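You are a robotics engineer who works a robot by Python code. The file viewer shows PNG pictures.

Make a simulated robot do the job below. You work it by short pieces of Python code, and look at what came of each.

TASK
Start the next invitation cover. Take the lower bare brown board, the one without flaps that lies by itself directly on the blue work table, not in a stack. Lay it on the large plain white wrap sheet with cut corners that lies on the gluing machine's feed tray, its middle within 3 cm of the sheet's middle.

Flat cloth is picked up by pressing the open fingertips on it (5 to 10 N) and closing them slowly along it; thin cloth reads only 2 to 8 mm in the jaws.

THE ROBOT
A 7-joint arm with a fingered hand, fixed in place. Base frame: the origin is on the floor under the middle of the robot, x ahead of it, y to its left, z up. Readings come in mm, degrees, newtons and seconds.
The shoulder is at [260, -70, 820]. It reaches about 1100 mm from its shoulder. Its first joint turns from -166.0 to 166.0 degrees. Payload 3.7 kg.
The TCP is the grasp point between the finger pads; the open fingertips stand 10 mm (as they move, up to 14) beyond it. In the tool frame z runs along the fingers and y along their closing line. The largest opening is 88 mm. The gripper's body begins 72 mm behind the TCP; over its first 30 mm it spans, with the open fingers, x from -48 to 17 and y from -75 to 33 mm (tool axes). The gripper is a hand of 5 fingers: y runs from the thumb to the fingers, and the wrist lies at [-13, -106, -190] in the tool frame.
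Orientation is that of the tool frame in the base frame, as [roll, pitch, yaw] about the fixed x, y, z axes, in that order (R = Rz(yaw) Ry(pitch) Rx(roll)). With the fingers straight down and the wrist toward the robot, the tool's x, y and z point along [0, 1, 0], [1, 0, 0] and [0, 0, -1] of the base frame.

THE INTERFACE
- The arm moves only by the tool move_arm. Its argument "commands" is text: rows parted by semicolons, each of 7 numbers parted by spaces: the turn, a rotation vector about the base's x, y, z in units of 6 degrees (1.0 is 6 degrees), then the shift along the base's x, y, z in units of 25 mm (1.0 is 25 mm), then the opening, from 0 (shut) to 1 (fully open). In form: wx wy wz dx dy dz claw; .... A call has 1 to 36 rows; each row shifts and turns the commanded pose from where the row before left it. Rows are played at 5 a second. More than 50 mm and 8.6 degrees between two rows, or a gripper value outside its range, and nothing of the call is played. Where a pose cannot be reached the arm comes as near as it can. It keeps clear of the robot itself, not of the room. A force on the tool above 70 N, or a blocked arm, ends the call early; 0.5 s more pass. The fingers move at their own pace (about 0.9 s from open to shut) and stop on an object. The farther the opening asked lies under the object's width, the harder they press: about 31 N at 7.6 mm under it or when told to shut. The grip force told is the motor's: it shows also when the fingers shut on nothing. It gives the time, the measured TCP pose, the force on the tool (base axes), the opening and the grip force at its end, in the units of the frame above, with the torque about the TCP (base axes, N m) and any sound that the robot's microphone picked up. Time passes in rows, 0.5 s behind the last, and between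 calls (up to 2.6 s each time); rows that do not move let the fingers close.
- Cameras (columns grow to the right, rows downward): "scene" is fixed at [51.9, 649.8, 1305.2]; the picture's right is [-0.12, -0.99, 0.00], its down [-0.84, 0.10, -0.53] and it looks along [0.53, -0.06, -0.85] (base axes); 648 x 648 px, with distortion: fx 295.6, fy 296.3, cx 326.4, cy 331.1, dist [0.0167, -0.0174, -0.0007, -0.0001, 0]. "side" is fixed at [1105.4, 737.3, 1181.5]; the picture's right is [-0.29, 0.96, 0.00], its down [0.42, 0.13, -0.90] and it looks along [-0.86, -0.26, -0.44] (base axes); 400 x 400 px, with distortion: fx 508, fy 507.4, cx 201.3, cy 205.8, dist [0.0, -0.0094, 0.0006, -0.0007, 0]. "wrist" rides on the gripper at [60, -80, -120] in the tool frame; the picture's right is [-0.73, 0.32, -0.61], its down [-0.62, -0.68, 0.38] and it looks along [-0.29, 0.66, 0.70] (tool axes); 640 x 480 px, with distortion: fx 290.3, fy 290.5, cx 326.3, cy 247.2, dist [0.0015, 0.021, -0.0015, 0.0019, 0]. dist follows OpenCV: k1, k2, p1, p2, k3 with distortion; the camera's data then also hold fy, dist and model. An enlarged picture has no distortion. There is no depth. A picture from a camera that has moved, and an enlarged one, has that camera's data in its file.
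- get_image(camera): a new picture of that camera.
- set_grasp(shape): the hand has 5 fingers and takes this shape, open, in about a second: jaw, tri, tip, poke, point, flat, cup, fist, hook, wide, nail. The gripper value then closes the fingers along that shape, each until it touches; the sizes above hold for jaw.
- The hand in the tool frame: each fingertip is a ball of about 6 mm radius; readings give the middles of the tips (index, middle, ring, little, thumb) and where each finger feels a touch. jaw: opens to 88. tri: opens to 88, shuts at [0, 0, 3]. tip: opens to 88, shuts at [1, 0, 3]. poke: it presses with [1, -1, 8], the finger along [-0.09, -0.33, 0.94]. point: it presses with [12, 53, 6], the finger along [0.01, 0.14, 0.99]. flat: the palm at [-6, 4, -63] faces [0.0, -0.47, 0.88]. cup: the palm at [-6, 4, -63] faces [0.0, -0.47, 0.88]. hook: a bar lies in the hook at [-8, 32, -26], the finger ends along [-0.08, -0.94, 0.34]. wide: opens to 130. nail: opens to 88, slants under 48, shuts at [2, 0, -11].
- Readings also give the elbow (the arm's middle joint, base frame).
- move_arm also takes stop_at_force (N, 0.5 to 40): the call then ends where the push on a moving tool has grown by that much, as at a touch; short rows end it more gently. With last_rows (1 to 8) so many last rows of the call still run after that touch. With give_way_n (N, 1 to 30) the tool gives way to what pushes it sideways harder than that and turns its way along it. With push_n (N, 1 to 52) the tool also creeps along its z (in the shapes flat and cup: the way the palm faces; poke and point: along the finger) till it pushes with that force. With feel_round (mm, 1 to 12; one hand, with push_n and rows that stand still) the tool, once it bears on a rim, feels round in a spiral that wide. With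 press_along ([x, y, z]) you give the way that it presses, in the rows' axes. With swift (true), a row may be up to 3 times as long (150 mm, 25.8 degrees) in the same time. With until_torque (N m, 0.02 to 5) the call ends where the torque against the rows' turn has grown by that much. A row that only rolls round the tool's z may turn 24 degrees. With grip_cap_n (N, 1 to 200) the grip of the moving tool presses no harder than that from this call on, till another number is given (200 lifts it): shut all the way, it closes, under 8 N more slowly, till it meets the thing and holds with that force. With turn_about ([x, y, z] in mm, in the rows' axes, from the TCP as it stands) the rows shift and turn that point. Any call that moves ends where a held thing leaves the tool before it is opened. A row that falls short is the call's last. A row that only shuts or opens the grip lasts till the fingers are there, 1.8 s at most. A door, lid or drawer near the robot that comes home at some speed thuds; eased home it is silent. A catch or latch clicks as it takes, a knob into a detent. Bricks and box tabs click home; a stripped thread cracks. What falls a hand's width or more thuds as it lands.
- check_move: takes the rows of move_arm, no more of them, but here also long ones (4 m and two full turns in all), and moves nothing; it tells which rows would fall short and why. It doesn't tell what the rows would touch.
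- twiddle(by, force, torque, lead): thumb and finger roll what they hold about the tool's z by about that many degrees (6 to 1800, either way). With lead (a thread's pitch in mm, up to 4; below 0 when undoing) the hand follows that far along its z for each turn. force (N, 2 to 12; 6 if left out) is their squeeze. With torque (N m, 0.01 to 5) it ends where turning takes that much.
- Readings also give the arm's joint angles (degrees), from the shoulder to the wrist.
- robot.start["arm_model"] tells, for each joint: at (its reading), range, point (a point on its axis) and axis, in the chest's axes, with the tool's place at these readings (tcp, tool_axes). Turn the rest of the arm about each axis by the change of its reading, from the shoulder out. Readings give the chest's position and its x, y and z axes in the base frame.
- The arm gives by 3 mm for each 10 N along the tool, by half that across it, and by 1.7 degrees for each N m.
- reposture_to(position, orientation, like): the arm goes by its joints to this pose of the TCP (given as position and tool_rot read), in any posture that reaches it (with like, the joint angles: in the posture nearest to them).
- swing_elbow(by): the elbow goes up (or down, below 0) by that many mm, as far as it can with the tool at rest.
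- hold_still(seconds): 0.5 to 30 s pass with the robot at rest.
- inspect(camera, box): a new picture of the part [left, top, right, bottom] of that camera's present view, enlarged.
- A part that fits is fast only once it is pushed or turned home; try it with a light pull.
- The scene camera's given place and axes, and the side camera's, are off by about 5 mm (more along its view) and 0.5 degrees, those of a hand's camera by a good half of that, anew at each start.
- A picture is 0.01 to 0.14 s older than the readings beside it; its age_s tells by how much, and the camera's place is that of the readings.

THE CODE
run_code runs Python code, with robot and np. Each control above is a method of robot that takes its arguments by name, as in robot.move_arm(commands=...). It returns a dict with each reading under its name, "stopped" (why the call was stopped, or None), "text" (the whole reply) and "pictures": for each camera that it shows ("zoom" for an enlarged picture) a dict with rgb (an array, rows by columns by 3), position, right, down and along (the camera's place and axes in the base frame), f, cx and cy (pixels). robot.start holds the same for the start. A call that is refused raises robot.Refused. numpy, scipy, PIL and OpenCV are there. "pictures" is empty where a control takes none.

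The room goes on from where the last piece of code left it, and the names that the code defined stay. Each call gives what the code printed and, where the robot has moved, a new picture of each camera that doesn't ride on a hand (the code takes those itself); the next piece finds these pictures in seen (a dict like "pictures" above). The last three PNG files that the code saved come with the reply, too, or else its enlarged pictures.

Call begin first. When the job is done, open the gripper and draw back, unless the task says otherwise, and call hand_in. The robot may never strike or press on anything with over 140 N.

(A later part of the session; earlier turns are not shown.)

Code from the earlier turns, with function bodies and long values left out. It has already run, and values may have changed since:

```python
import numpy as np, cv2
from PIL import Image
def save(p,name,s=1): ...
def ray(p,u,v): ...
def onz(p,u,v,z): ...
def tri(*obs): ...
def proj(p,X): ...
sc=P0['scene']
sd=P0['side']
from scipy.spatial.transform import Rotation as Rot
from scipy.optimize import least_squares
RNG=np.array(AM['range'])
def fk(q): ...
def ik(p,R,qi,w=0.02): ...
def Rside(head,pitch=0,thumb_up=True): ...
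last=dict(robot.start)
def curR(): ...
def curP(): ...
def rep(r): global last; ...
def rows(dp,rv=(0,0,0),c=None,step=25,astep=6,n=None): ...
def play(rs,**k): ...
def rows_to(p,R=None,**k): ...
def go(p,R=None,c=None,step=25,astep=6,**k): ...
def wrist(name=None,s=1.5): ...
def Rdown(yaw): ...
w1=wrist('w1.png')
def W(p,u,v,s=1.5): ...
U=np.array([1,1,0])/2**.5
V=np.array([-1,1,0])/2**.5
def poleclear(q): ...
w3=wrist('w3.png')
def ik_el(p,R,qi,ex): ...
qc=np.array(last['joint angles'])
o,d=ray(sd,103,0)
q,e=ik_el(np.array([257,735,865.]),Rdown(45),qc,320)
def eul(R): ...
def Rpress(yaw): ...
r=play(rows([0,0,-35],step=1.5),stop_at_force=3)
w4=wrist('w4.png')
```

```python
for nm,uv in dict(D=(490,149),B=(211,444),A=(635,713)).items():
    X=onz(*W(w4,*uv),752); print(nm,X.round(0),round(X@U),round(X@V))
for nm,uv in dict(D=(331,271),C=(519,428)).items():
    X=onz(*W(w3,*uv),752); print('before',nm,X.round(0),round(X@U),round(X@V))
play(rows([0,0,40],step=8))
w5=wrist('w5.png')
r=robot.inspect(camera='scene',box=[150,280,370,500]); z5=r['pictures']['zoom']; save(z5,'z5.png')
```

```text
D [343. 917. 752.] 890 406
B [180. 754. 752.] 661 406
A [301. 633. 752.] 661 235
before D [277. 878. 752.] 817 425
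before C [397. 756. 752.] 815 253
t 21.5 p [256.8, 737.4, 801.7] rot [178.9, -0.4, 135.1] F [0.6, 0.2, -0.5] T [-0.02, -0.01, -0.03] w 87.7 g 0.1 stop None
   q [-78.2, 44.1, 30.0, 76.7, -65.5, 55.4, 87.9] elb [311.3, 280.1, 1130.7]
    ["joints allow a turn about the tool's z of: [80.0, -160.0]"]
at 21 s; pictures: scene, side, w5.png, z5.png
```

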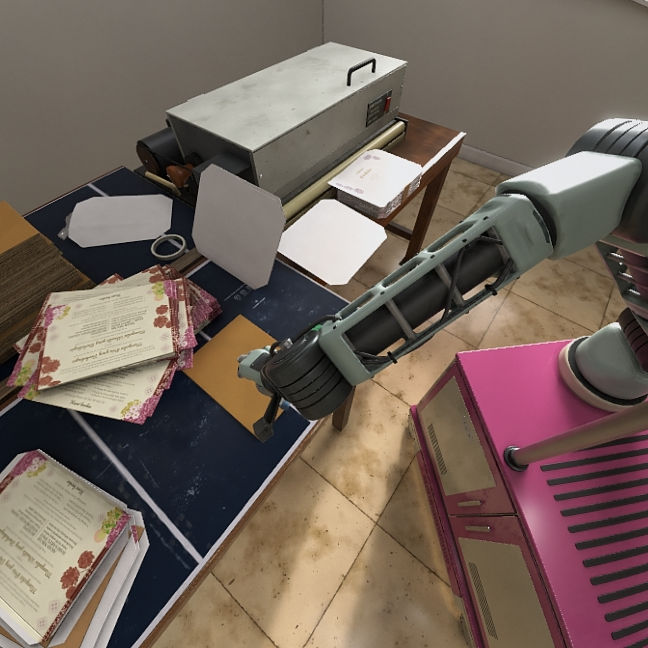

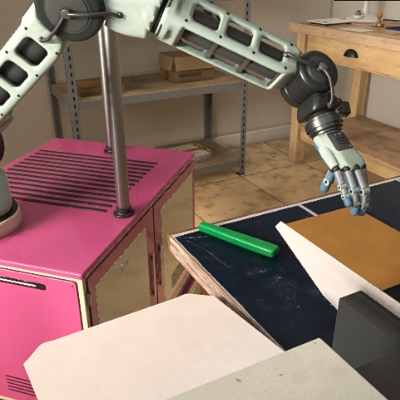

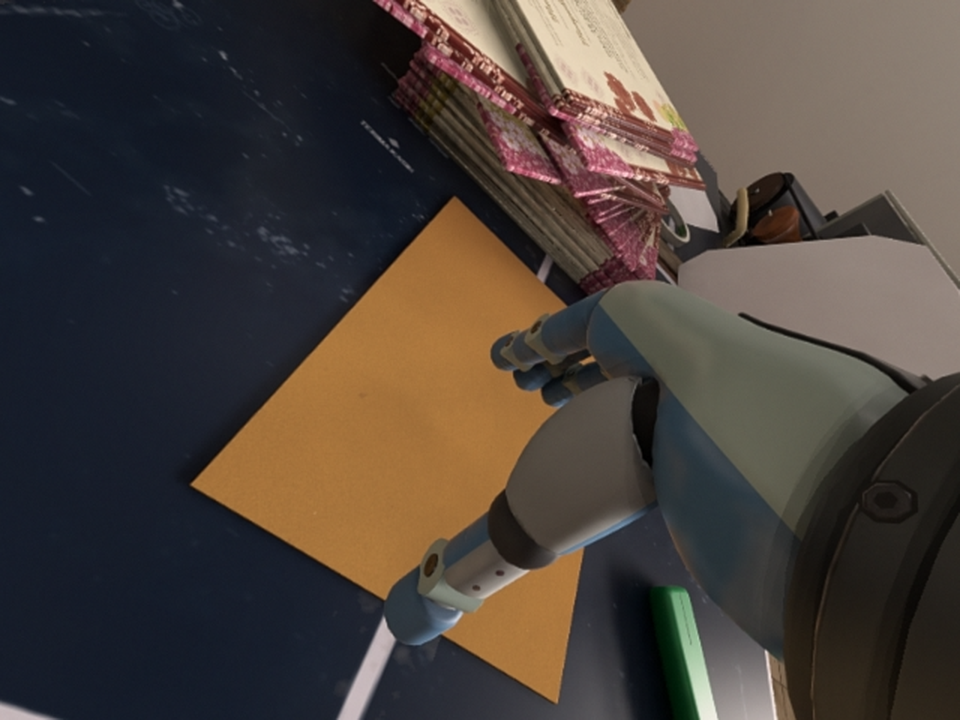

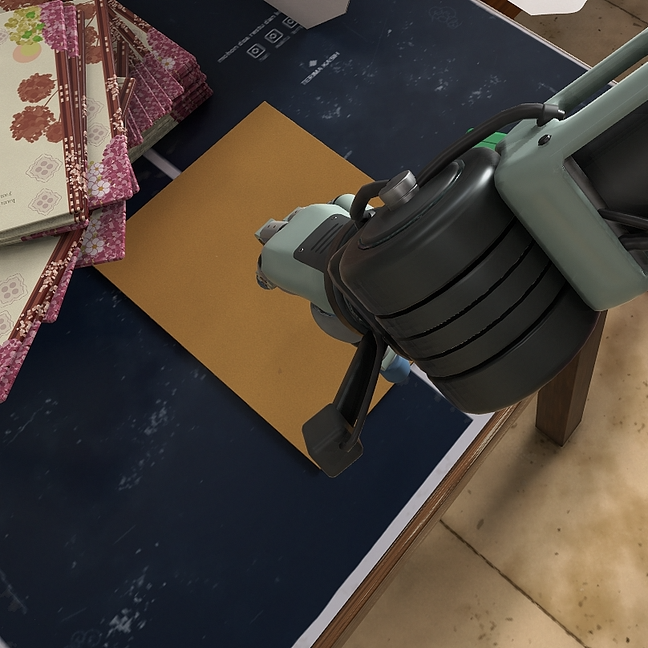

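```python
def uv(u,v,z): return u*U+v*V+np.array([0,0,z])
def pr(nm,X): print(nm,X.round(0),'U',round(X@U,1),'V',round(X@V,1))
for nm,q in dict(D=(455,196),B=(190,484),A=(557,704)).items(): pr(nm,onz(*W(w5,*q),752))
go(uv(765,320,775),Rpress(45),step=10)
w=wrist('w6.png')
r=play(rows([0,0,-20],step=1.0),stop_at_force=3)
r=play(rows([0,0,0],n=6),push_n=6)
w=wrist('w7.png')
```

```text
D [343. 918. 752.] U 891.3 V 406.8
B [179. 755. 752.] U 660.9 V 407.5
A [300. 634. 752.] U 660.6 V 236.1
t 23.3 p [314.1, 765.8, 774.5] rot [178.8, 0.1, 135.1] F [-0.8, 0.3, 0.7] T [0.02, -0.03, 0.01] w 87.7 g 0.0 stop None
   q [-75.6, 48.3, 28.4, 72.2, -66.0, 52.6, 83.7] elb [332.8, 294.9, 1102.0]
    ["joints allow a turn about the tool's z of: [70.0, -140.0]"]
t 27.2 p [313.8, 766.9, 760.8] rot [178.7, 0.1, 135.1] F [0.8, 0.0, 0.8] T [-0.02, 0.02, 0.03] w 87.9 g 0.1 stop stopped in row 17: the force on the tool changed by as much as was asked; the commanded pose now lies on the row's line, as far along as the tool got
   q [-76.1, 49.2, 27.7, 72.4, -66.7, 51.7, 84.8] elb [332.6, 300.8, 1097.5]
    ['touch: [-, [-7.1, 53.0, 9.4], -, -, [0.1, -50.4, 7.1]]', "joints allow a turn about the tool's z of: [70.0, -140.0]", "stopped in row 17: the force on the tool changed by as much as was asked; the commanded pose now lies on the row's line, as far along as the tool got"]
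t 28.9 p [314.0, 766.9, 760.5] rot [178.4, 0.3, 135.2] F [-0.1, -0.7, 7.8] T [0.1, -0.21, 0.0] w 83.1 g 0.1 stop None
   q [-76.3, 49.2, 27.4, 72.4, -66.9, 51.8, 84.8] elb [333.2, 301.1, 1097.9]
    ['mean force: [-0.2, -0.3, 5.35]', 'touch: [-, [-7.6, 52.9, 10.4], -, -, [-0.8, -50.1, 7.5]]', "joints allow a turn about the tool's z of: [70.0, -140.0]"]
at 29 s; pictures: scene, side, w6.png, w7.png
```

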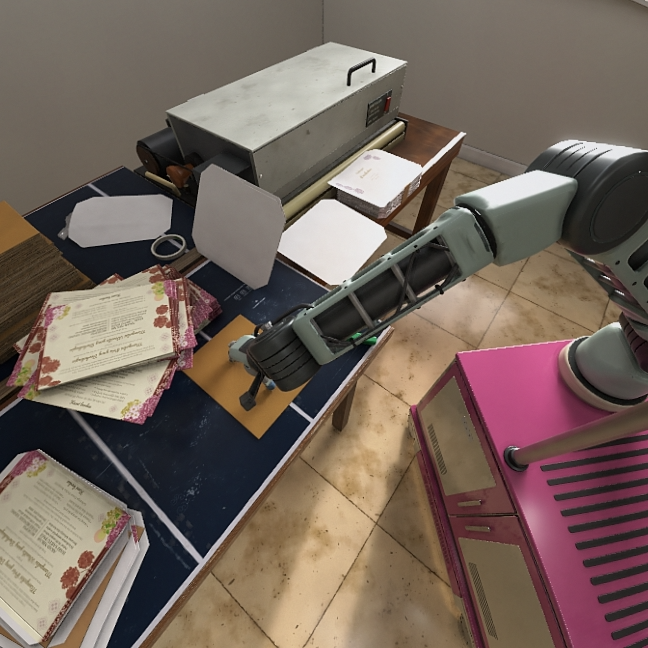

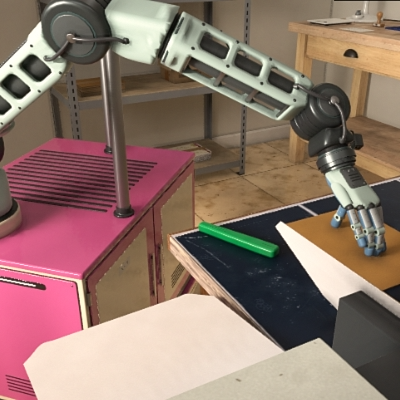

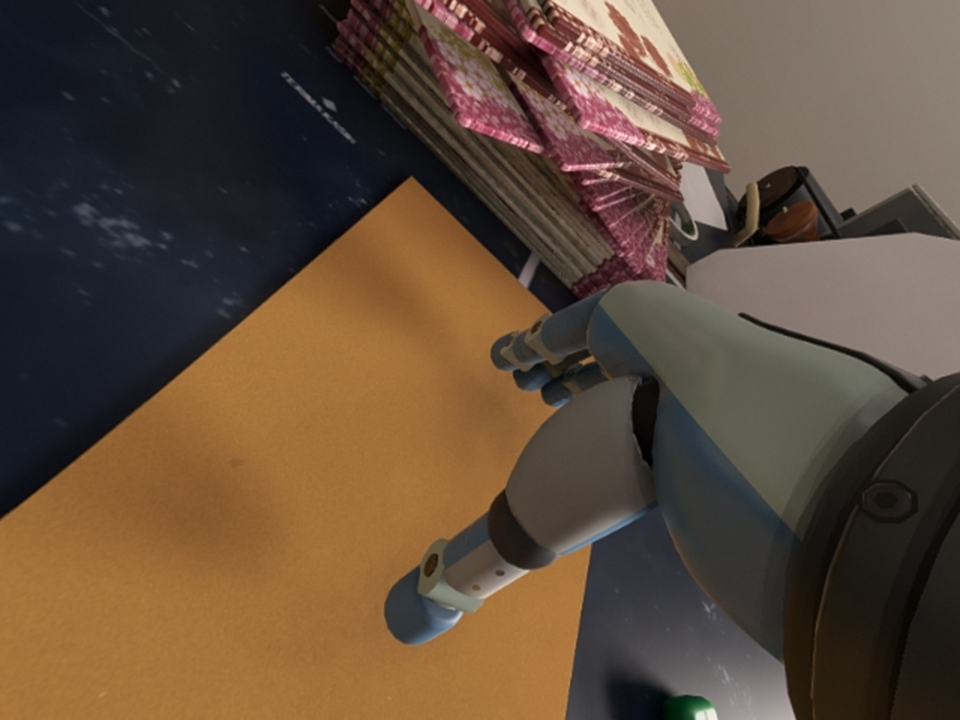

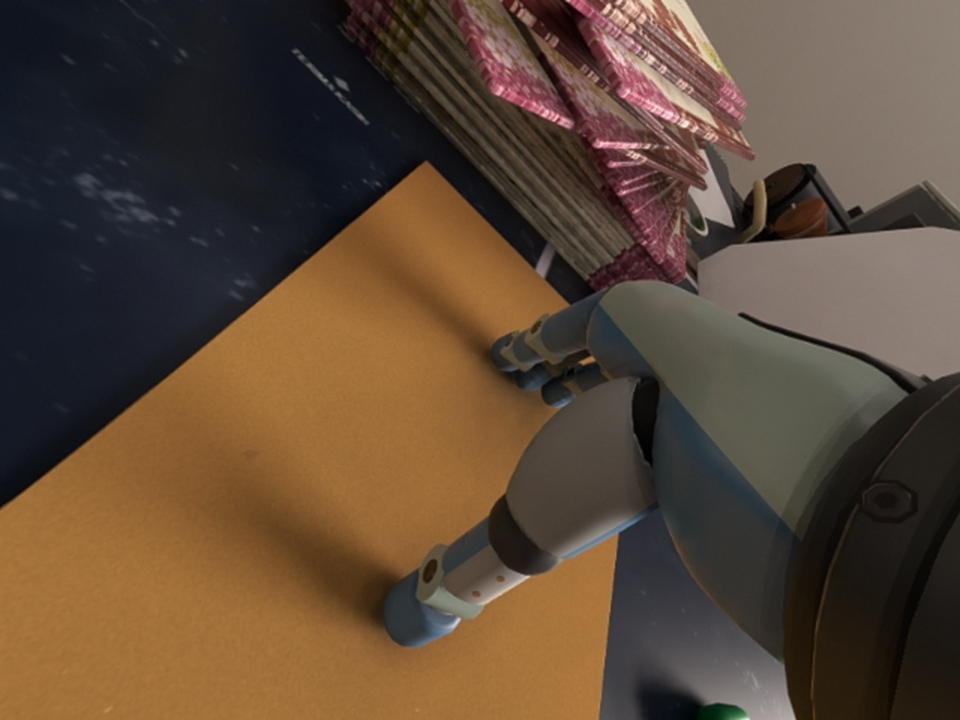

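```python
r=play(rows(uv(-70,20,0),step=5)+rows([0,0,0],n=2),push_n=5)
w=wrist('w7.png')
```

```text
t 32.7 p [250.7, 730.9, 761.4] rot [178.7, 0.4, 135.0] F [0.3, 0.6, 5.3] T [0.07, -0.15, 0.04] w 77.8 g 0.0 stop None
   q [-80.3, 45.2, 26.7, 79.8, -67.2, 52.6, 92.1] elb [303.6, 280.5, 1125.5]
    ['mean force: [1.07, 1.03, 5.3]', 'touch: [-, [-6.5, 51.9, 10.5], -, -, [-0.9, -48.7, 7.3]]', "joints allow a turn about the tool's z of: [90.0, -170.0]"]
at 33 s; pictures: scene, side, w7.png
```

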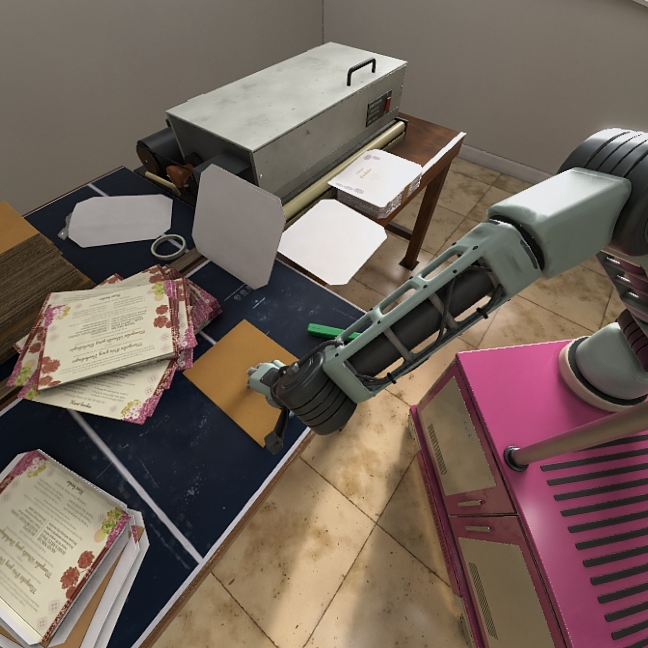

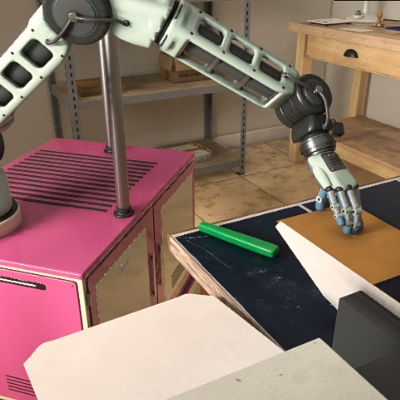

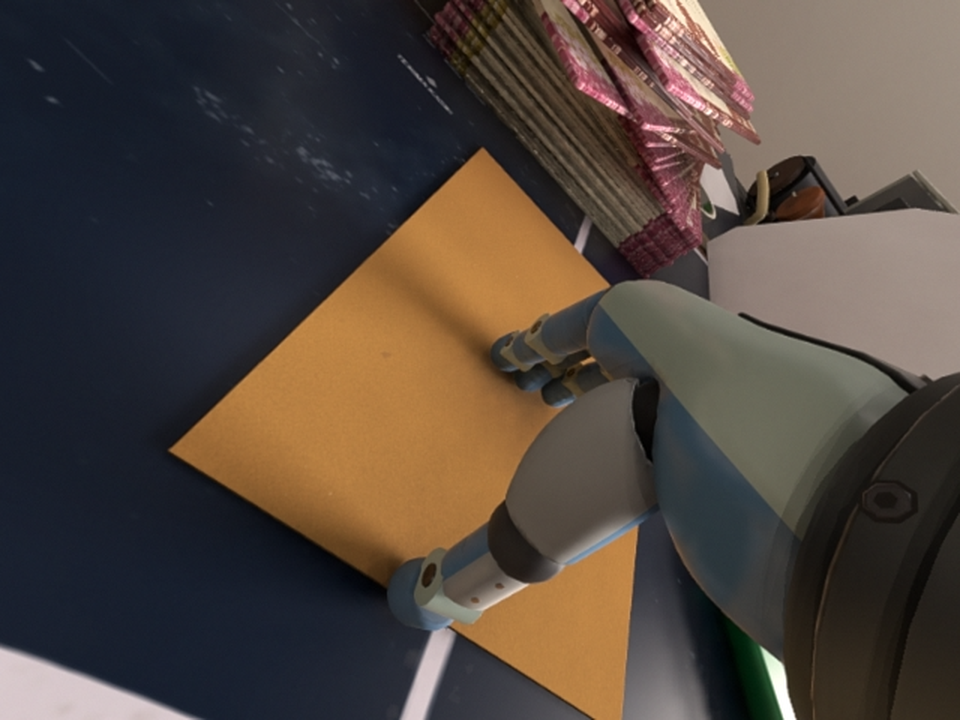

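```python
for nm,q in dict(D=(482,148),B=(168,451)).items(): pr(nm,onz(*W(w,*q),752))
print(last['fingertips'])
play(rows([0,0,12],step=4))
print(last['fingertips'])
```

```text
D [329. 908. 752.] U 874.8 V 409.5
B [165. 748. 752.] U 646.1 V 412.3
[[5.6, 49.5, 2.4], [-8.9, 50.0, 3.3], [-23.9, 50.5, -0.5], [-36.2, 47.9, -17.3], [1.5, -44.9, 0.9]]
t 36.3 p [251.0, 730.4, 770.8] rot [178.7, 0.4, 135.0] F [-0.1, 1.1, -0.3] T [-0.03, 0.04, -0.01] w 82.3 g 0.0 stop None
   q [-80.2, 44.6, 27.0, 79.3, -66.4, 53.3, 91.1] elb [301.8, 281.6, 1127.4]
    ["joints allow a turn about the tool's z of: [90.0, -170.0]"]
[[5.6, 49.5, 2.4], [-8.9, 50.0, 3.3], [-23.9, 50.5, -0.5], [-36.2, 47.9, -17.3], [0.6, -50.1, 0.7]]
at 36 s; pictures: scene, side
```

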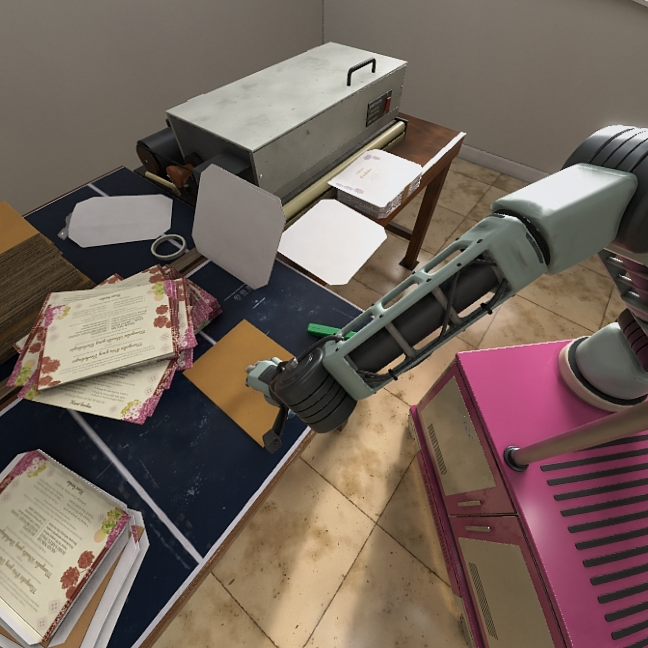

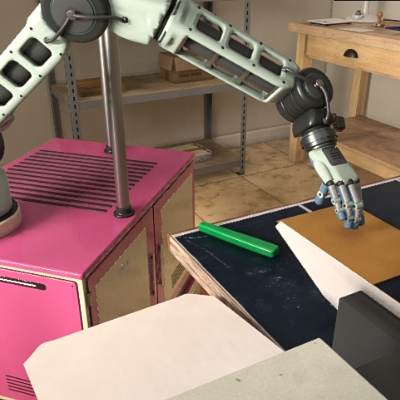

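```python
go(uv(785,325,768),Rpress(45),step=15)
r=play(rows([0,0,-12],step=1.0),stop_at_force=3)
r=play(rows([0,0,0],n=8),push_n=9)
wa=wrist('wa.png')
r=play(rows(uv(-15,0,0),step=1.5))
r=play(rows(uv(-15,0,0),step=1.5))
wb=wrist('wb.png')
```

```text
t 38.2 p [323.9, 784.6, 766.7] rot [178.9, -0.2, 135.1] F [0.5, -0.1, -0.6] T [-0.02, 0.01, -0.01] w 82.3 g 0.1 stop None
   q [-76.4, 50.9, 27.0, 67.4, -64.2, 52.3, 80.6] elb [331.2, 308.7, 1084.1]
    ["joints allow a turn about the tool's z of: [60.0, -130.0]"]
t 40.5 p [323.5, 784.6, 761.2] rot [178.7, -0.2, 135.1] F [-0.8, 0.0, 1.6] T [0.06, -0.12, -0.03] w 82.4 g 0.0 stop stopped in row 9: the force on the tool changed by as much as was asked; the commanded pose now lies on the row's line, as far along as the tool got
   q [-76.5, 51.1, 26.5, 68.0, -64.7, 51.7, 81.4] elb [331.8, 309.6, 1086.2]
    ['touch: [-, [-8.7, 52.6, 9.5], -, -, -]', "joints allow a turn about the tool's z of: [60.0, -130.0]", "stopped in row 9: the force on the tool changed by as much as was asked; the commanded pose now lies on the row's line, as far along as the tool got"]
t 42.6 p [323.6, 784.3, 759.9] rot [178.4, -0.1, 135.1] F [-0.7, -2.4, 10.6] T [0.16, -0.23, -0.04] w 79.6 g 0.0 stop None
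   q [-76.7, 51.1, 26.2, 68.2, -65.0, 51.4, 81.8] elb [333.6, 309.7, 1083.2]
    ['mean force: [-0.89, -1.02, 8.04]', 'touch: [-, [-8.9, 52.7, 9.0], -, -, [3.0, -54.0, 5.7]]', "joints allow a turn about the tool's z of: [60.0, -130.0]"]
t 46.2 p [315.4, 774.3, 761.4] rot [179.0, -0.2, 135.0] F [2.1, 1.1, 10.9] T [-0.04, 0.03, 0.01] w 77.5 g 0.1 stop None
   q [-76.8, 49.8, 26.3, 70.5, -64.6, 51.3, 83.1] elb [326.4, 303.9, 1092.2]
    ['touch: [-, [-9.2, 50.3, 10.6], -, -, [3.4, -48.5, 7.9]]', "joints allow a turn about the tool's z of: [70.0, -140.0]"]
t 48.9 p [303.0, 762.3, 761.5] rot [179.1, -0.2, 135.0] F [1.6, 1.4, 11.7] T [-0.1, 0.09, -0.01] w 78.7 g 0.1 stop None
   q [-77.4, 48.4, 25.9, 73.1, -64.9, 51.0, 85.0] elb [322.5, 298.3, 1102.1]
    ['touch: [-, [-8.8, 50.6, 9.7], -, -, [3.3, -49.0, 8.3]]', "joints allow a turn about the tool's z of: [70.0, -140.0]"]
at 49 s; pictures: scene, side, wa.png, wb.png
```

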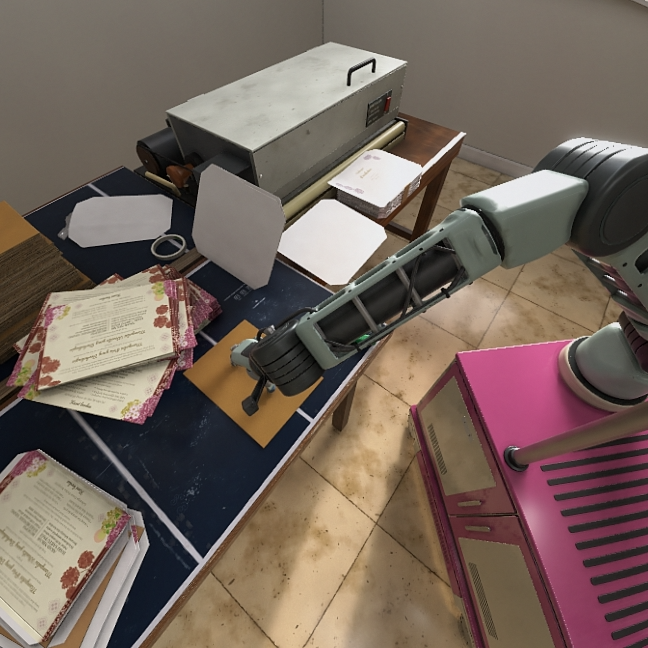

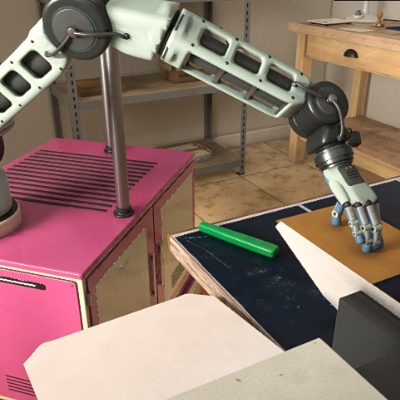

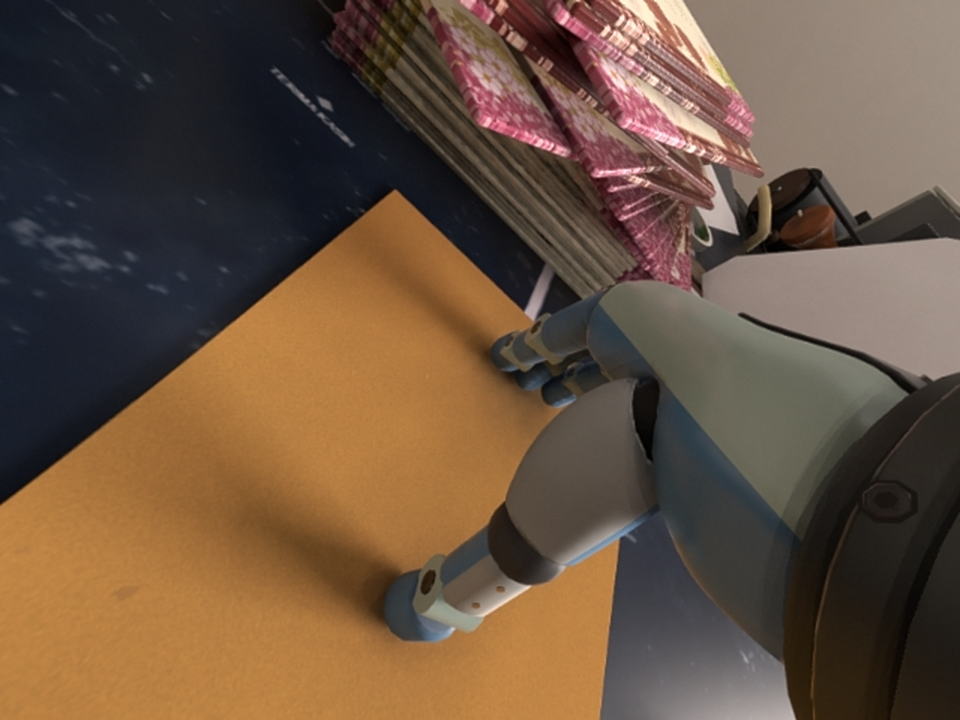

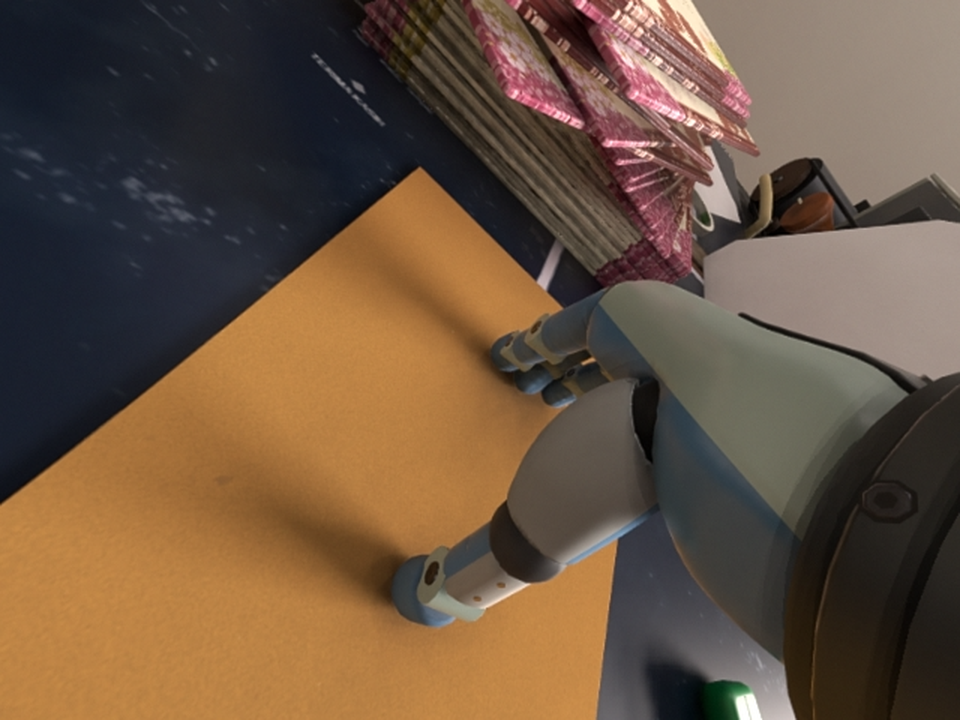

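```python
play(rows([0,0,30],step=6))
go(uv(660,330,880),Rdown(75))
w8=wrist('w8.png')
r=robot.inspect(camera='scene',box=[90,250,250,440]); z6=r['pictures']['zoom']; save(z6,'z6.png')
for q in [(140,512),(149,541),(115,640),(45,452)]: pr('covers',onz(sc,*q,760))
```

```text
t 52.8 p [303.1, 762.3, 783.9] rot [179.0, -0.2, 135.2] F [-0.6, 0.0, 0.1] T [-0.02, 0.01, -0.01] w 81.6 g 0.0 stop None
   q [-77.3, 47.1, 26.5, 72.2, -63.5, 52.4, 83.0] elb [324.4, 288.0, 1108.5]
    ["joints allow a turn about the tool's z of: [70.0, -140.0]"]
t 54.7 p [234.3, 699.0, 884.3] rot [179.7, 0.0, 164.9] F [0.7, -0.2, -0.2] T [0.01, 0.04, 0.01] w 81.6 g 0.1 stop None
   q [-66.5, 35.6, 42.4, 84.4, -57.2, 43.2, 56.1] elb [352.2, 213.6, 1180.1]
    ["joints allow a turn about the tool's z of: [110.0, -140.0]"]
covers [ 93. 940. 760.] U 730.3 V 599.0
covers [ 52. 919. 760.] U 686.9 V 612.6
covers [-58. 947. 760.] U 628.7 V 710.8
covers [ 203. 1123.  760.] U 938.0 V 650.7
at 56 s; pictures: scene, side, w8.png, z6.png
```

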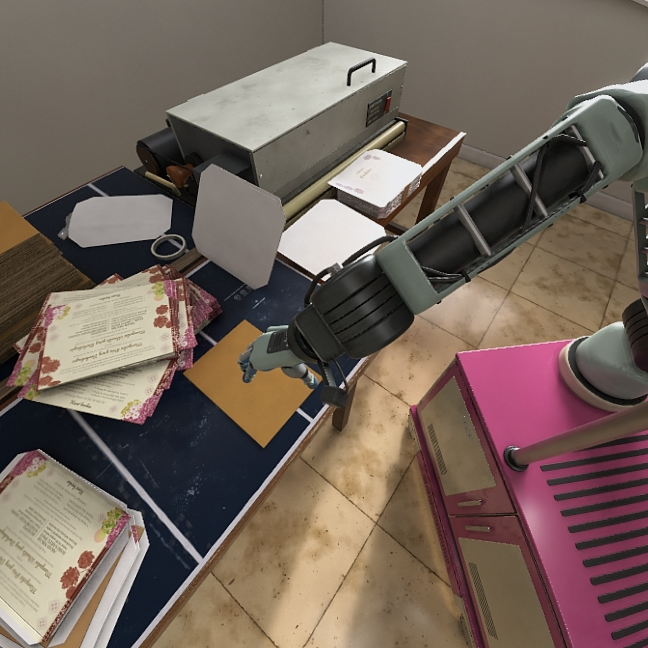

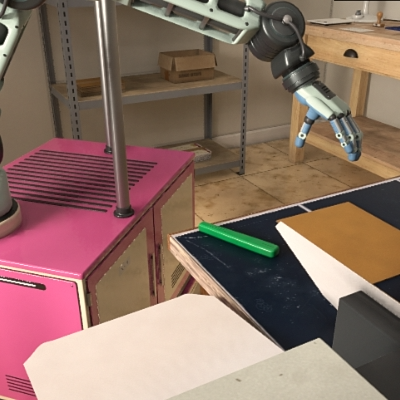

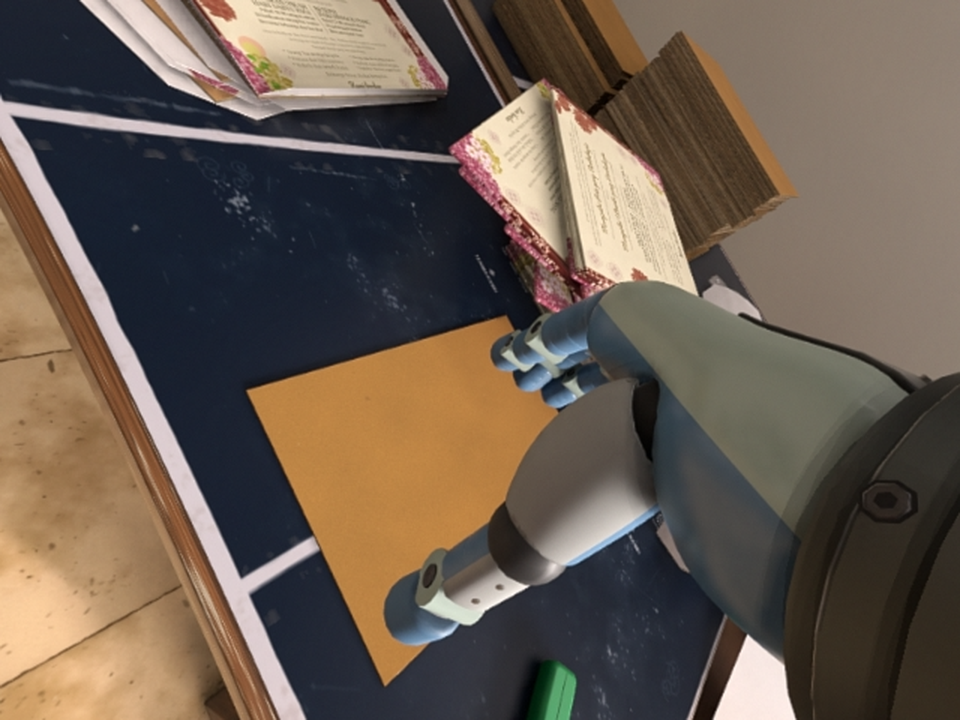

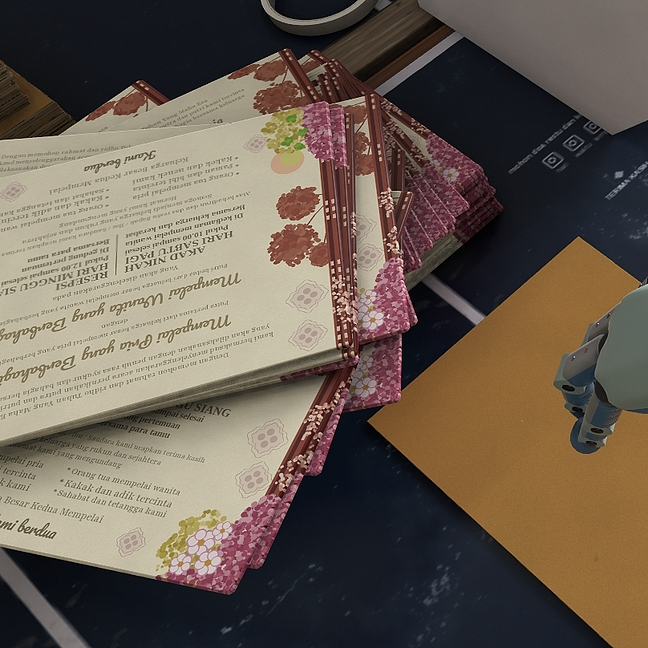

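```python
def tp(nm,*o):
    X,e=tri(*o); print(nm,X,'U',round(X@U),'V',round(X@V),e); return X
tp('c1',(z6,233,594),W(w8,449,149),W(w3,211,37))
tp('c2',(z6,398,402),W(w3,430,233),W(wb,503,95))
tp('c3',(z6,414,324),W(w3,494,233),W(wb,612,140))
tp('base',(z6,503,208),W(w1,250,95),W(w4,645,279))
for nm,q in dict(D=(507,316),B=(247,390),A=(385,685)).items(): pr(nm,onz(*W(w8,*q),752))
pr('C',onz(z6,580,237,752)); pr('D',onz(z6,368,420,752))
for q in [(0,140),(100,360),(200,580),(250,690)]: pr('edge',onz(*W(w8,*q),750))
for q in [(258,120),(447,96)]: pr('covers',onz(*W(w8,*q),752))
```

```text
c1 [203.4 913.9 844.8] U 790 V 502 [0.9, 1.8, 1.9]
c2 [302.  860.2 824.9] U 822 V 395 [0.1, 0.7, 0.8]
c3 [342.3 854.4 835.1] U 846 V 362 [1.7, 5.2, 3.6]
base [477.6 840.2 749.5] U 932 V 256 [1.4, 2.1, 2.1]
D [329. 906. 752.] U 873.8 V 408.0
B [164. 746. 752.] U 643.5 V 411.1
A [284. 624. 752.] U 642.1 V 240.8
C [447. 787. 752.] U 872.6 V 240.1
D [330. 908. 752.] U 875.7 V 408.8
edge [ 23. 821. 750.] U 596.9 V 564.1
edge [104. 734. 750.] U 592.9 V 445.4
edge [183. 654. 750.] U 592.3 V 333.2
edge [221. 618. 750.] U 592.8 V 280.8
covers [ 92. 940. 752.] U 729.6 V 599.7
covers [ 209. 1157.  752.] U 965.9 V 670.0
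at 56 s; pictures: none, as the robot has not moved
```

```python
go(uv(720,320,800),Rpress(45),step=15)
go(uv(755,320,770),Rpress(45),step=10)
r=play(rows([0,0,-12],step=1.0),stop_at_force=2)
r=play(rows([0,0,0],n=8),push_n=2)
wa=wrist('wa.png')
r=play(rows(uv(-30,0,0),step=2),push_n=2)
wb=wrist('wb.png')
def boardmask(p):
    hsv=cv2.cvtColor(p['rgb'],cv2.COLOR_RGB2HSV)
    m=((hsv[...,0]>=12)&(hsv[...,0]<=22)&(hsv[...,1]>130)&(hsv[...,2]>70)).astype(np.uint8)
    return m
def ortho(p,z=752,u0=500,u1=960,v0=150,v1=620,s=2,plane=None):
    us=np.arange(u1,u0,-1/s); vs=np.arange(v1,v0,-1/s)
    UU,VV=np.meshgrid(us,vs,indexing='ij')
    ZZ=np.full_like(UU,z) if plane is None else plane(UU,VV)
    X=UU[...,None]*U+VV[...,None]*V+ZZ[...,None]*np.array([0,0,1.])-p['position']
    c=np.stack([X@p['right'],X@p['down'],X@p['along']],-1); ok=c[...,2]>10
    x=c[...,0]/np.maximum(c[...,2],10);y=c[...,1]/np.maximum(c[...,2],10)
    if 'dist' in p:
        k1,k2,p1,p2,k3=p['dist'];r2=x*x+y*y;ok&=r2<3;d=1+k1*r2+k2*r2*r2
        x,y=x*d+2*p1*x*y+p2*(r2+2*x*x),y*d+p1*(r2+2*y*y)+2*p2*x*y
    mx=(p['cx']+p['f']*x).astype(np.float32);my=(p['cy']+p.get('fy',p['f'])*y).astype(np.float32)
    mx[~ok]=-10
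    im=cv2.remap(p['rgb'],mx,my,cv2.INTER_LINEAR)
    return im
def grid(im,u0=500,u1=960,v0=150,v1=620,s=2):
    im=im.copy()
    for u in range(int(np.ceil(u0/50))*50,u1,50):
        y=int((u1-u)*s); im[y,::3]=(0,255,0); cv2.putText(im,str(u),(2,y-2),0,0.4,(0,255,0))
    for v in range(int(np.ceil(v0/50))*50,v1,50):
        x=int((v1-v)*s); im[::3,min(x,im.shape[1]-1)]=(0,255,0); cv2.putText(im,str(v),(x+2,12),0,0.4,(0,255,0))
    return im
Image.fromarray(grid(ortho(wb))).save('o.png')
```

```text
t 59.9 p [280.6, 737.1, 796.2] rot [179.0, 0.1, 134.8] F [0.1, -1.0, -0.3] T [0.0, -0.01, 0.04] w 81.6 g 0.2 stop None
   q [-78.1, 43.5, 26.8, 77.3, -63.5, 53.1, 86.1] elb [317.3, 272.6, 1129.9]
    ["joints allow a turn about the tool's z of: [80.0, -160.0]"]
t 61.5 p [308.8, 760.7, 770.7] rot [178.6, -0.2, 135.3] F [0.2, 0.5, -0.1] T [-0.01, -0.01, 0.02] w 81.6 g 0.1 stop None
   q [-77.2, 47.3, 25.6, 73.8, -64.6, 50.6, 84.4] elb [321.7, 291.6, 1109.0]
    ["joints allow a turn about the tool's z of: [70.0, -140.0]"]
t 64.6 p [308.3, 760.8, 761.3] rot [178.6, -0.2, 135.3] F [0.3, 0.1, 0.7] T [0.01, -0.02, -0.04] w 81.5 g 0.1 stop stopped in row 12: the force on the tool changed by as much as was asked; the commanded pose now lies on the row's line, as far along as the tool got
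   q [-77.4, 47.8, 25.1, 74.2, -65.0, 50.0, 85.2] elb [323.0, 294.3, 1104.0]
    ['touch: [-, [-7.9, 54.0, 9.9], -, -, -]', "joints allow a turn about the tool's z of: [70.0, -140.0]", "stopped in row 12: the force on the tool changed by as much as was asked; the commanded pose now lies on the row's line, as far along as the tool got"]
t 66.9 p [308.4, 760.7, 760.8] rot [178.5, 0.0, 135.5] F [-0.3, -0.3, 3.2] T [0.02, -0.06, -0.01] w 79.6 g 0.1 stop None
   q [-77.5, 47.7, 25.0, 74.3, -65.2, 49.8, 85.4] elb [324.3, 294.5, 1106.7]
    ['mean force: [-0.09, 0.11, 1.75]', 'touch: [-, [-9.1, 51.7, 9.7], -, -, [1.5, -49.5, 6.5]]', "joints allow a turn about the tool's z of: [70.0, -140.0]"]
t 71.0 p [287.8, 739.2, 761.2] rot [178.9, -0.1, 135.3] F [0.8, 0.9, 3.9] T [-0.12, 0.12, 0.01] w 77.8 g 0.1 stop None
   q [-78.6, 45.3, 24.7, 78.7, -65.3, 49.5, 88.6] elb [316.0, 285.2, 1121.6]
    ['touch: [-, -, -, -, [4.1, -49.1, 8.0]]', "joints allow a turn about the tool's z of: [90.0, -160.0]"]
Traceback (most recent call last):
  File "code19", line 34, in <module>
    Image.fromarray(grid(ortho(wb))).save('o.png')
                    ~~~~^^^^^^^^^^^
  File "code19", line 30, in grid
    y=int((u1-u)*s); im[y,::3]=(0,255,0); cv2.putText(im,str(u),(2,y-2),0,0.4,(0,255,0))
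                     ~~^^^^^^^
IndexError: index 920 is out of bounds for axis 0 with size 920
at 71 s; pictures: scene, side, wa.png, wb.png
```

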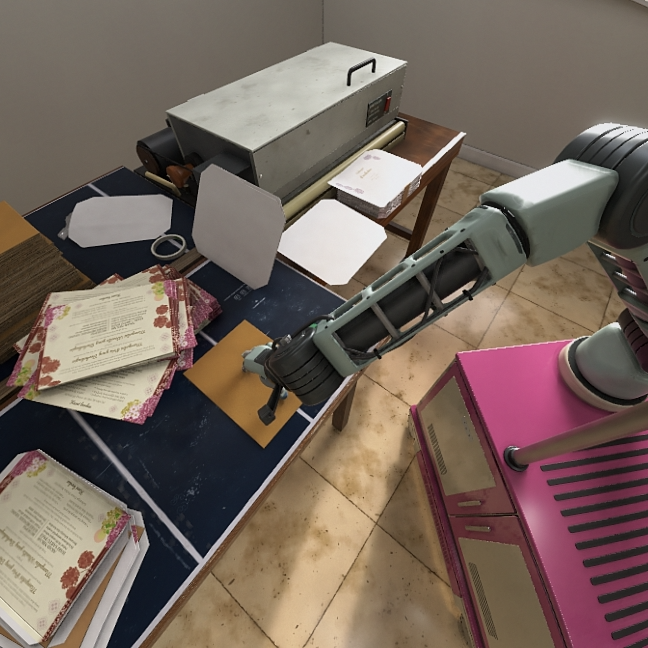

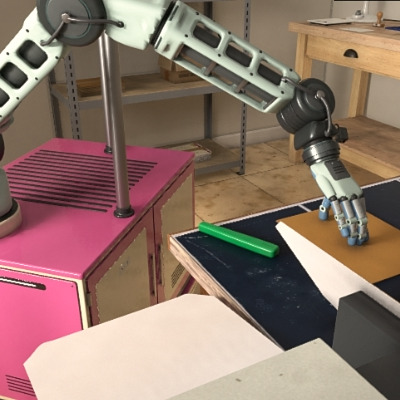

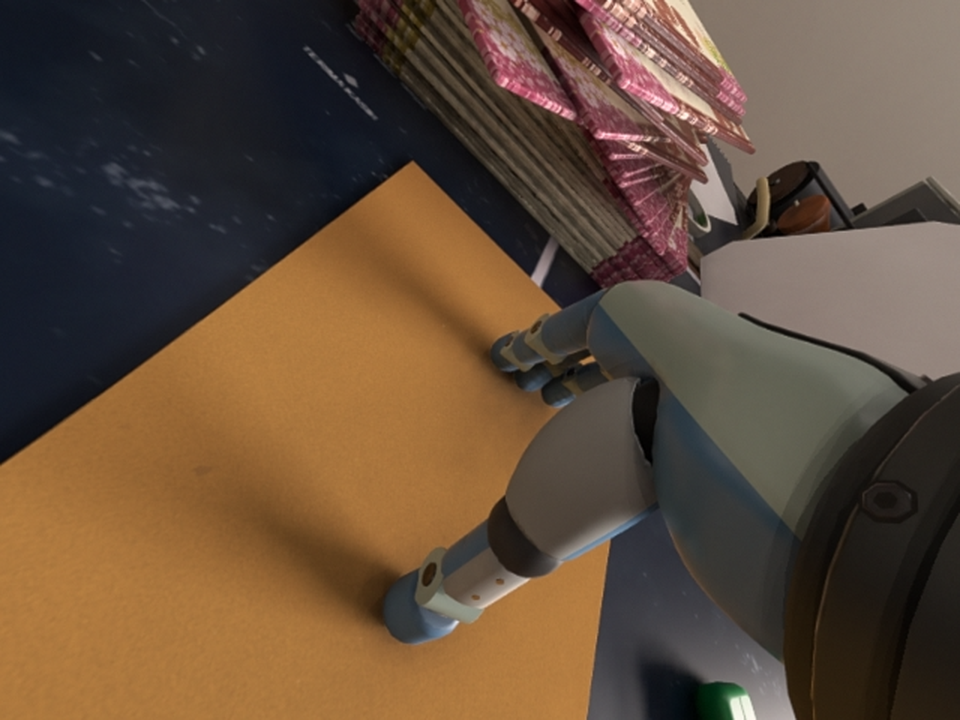

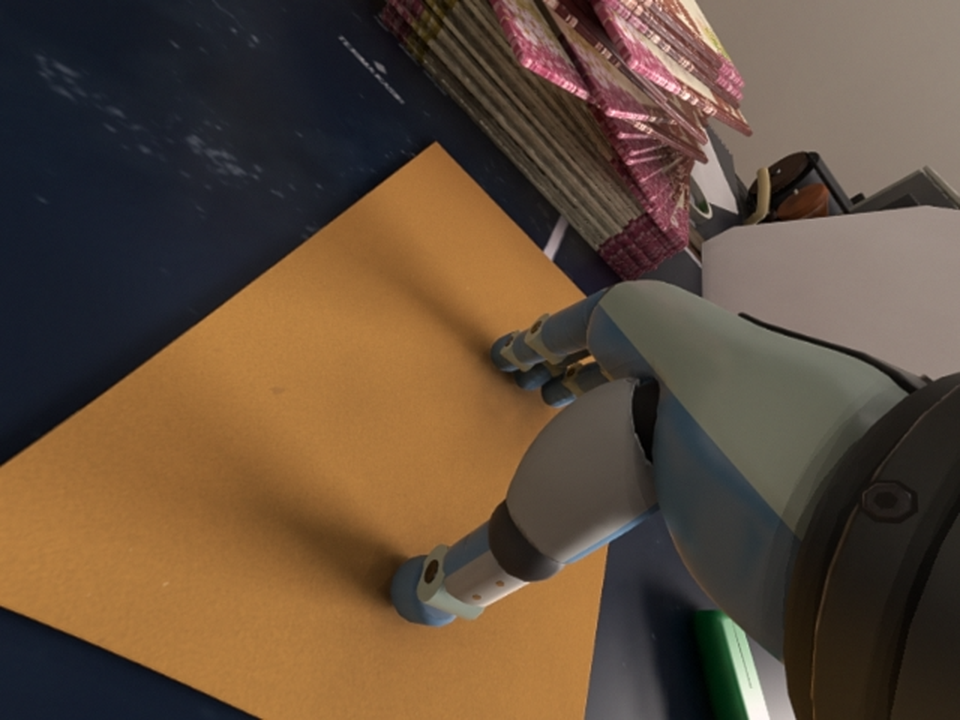

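```python
def grid(im,u0=500,u1=960,v0=150,v1=620,s=2):
    im=im.copy()
    for u in range(int(np.ceil(u0/50))*50,u1,50):
        y=min(int((u1-u)*s),im.shape[0]-1); im[y,::3]=(0,255,0); cv2.putText(im,str(u),(2,y-2),0,0.4,(0,255,0))
    for v in range(int(np.ceil(v0/50))*50,v1,50):
        x=int((v1-v)*s); im[::3,min(x,im.shape[1]-1)]=(0,255,0); cv2.putText(im,str(v),(x+2,12),0,0.4,(0,255,0))
    return im
play(rows([0,0,30],step=6))
go(uv(690,290,830),Rdown(45),step=15)
r=rep(robot.set_grasp(shape='point')); print(r['fingertips'])
w9=wrist('w9.png')
def mark(p,pts,name,s=1):
    im=cv2.resize(p['rgb'],None,fx=s,fy=s,interpolation=cv2.INTER_CUBIC)
    for X in pts:
        q=(proj(p,X)+.5)*s-.5; cv2.circle(im,(int(round(q[0])),int(round(q[1]))),3,(0,255,0),-1)
    Image.fromarray(im).save(name)
pts=[uv(890-0.42*h,308,750+h) for h in range(0,140,10)]
mark(z6,pts,'m1.png')
r=robot.inspect(camera='side',box=[270,100,400,270]); save(r['pictures']['zoom'],'s3.png',2)
```

```text
t 74.9 p [287.0, 739.1, 787.8] rot [178.8, -0.1, 135.4] F [0.2, -0.1, -0.3] T [-0.03, -0.04, 0.02] w 87.6 g 0.0 stop None
   q [-78.3, 43.8, 25.4, 77.7, -63.7, 51.2, 86.2] elb [315.0, 276.5, 1131.8]
    ["joints allow a turn about the tool's z of: [80.0, -160.0]"]
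t 76.2 p [284.0, 692.2, 831.2] rot [179.8, 0.0, 134.9] F [0.5, -1.2, 0.3] T [0.03, 0.0, 0.0] w 87.6 g 0.1 stop None
   q [-76.2, 36.4, 27.0, 84.6, -60.0, 52.1, 85.3] elb [313.7, 232.1, 1174.0]
    ["joints allow a turn about the tool's z of: [90.0, -170.0]"]
t 77.8 p [284.1, 692.4, 830.9] rot [179.9, 0.1, 134.8] F [0.1, -0.6, 0.2] T [-0.02, 0.01, 0.02] w 0.3 g 0.1 stop None
   q [-76.2, 36.4, 27.0, 84.5, -60.0, 52.2, 85.3] elb [315.9, 232.5, 1173.4]
[[12.2, 53.5, 0.2], [-7.5, -6.2, -42.9], [-21.0, -9.0, -48.6], [-30.6, -8.7, -49.7], [15.7, 28.7, -22.8]]
at 78 s; pictures: scene, side, w9.png, m1.png, s3.png
```

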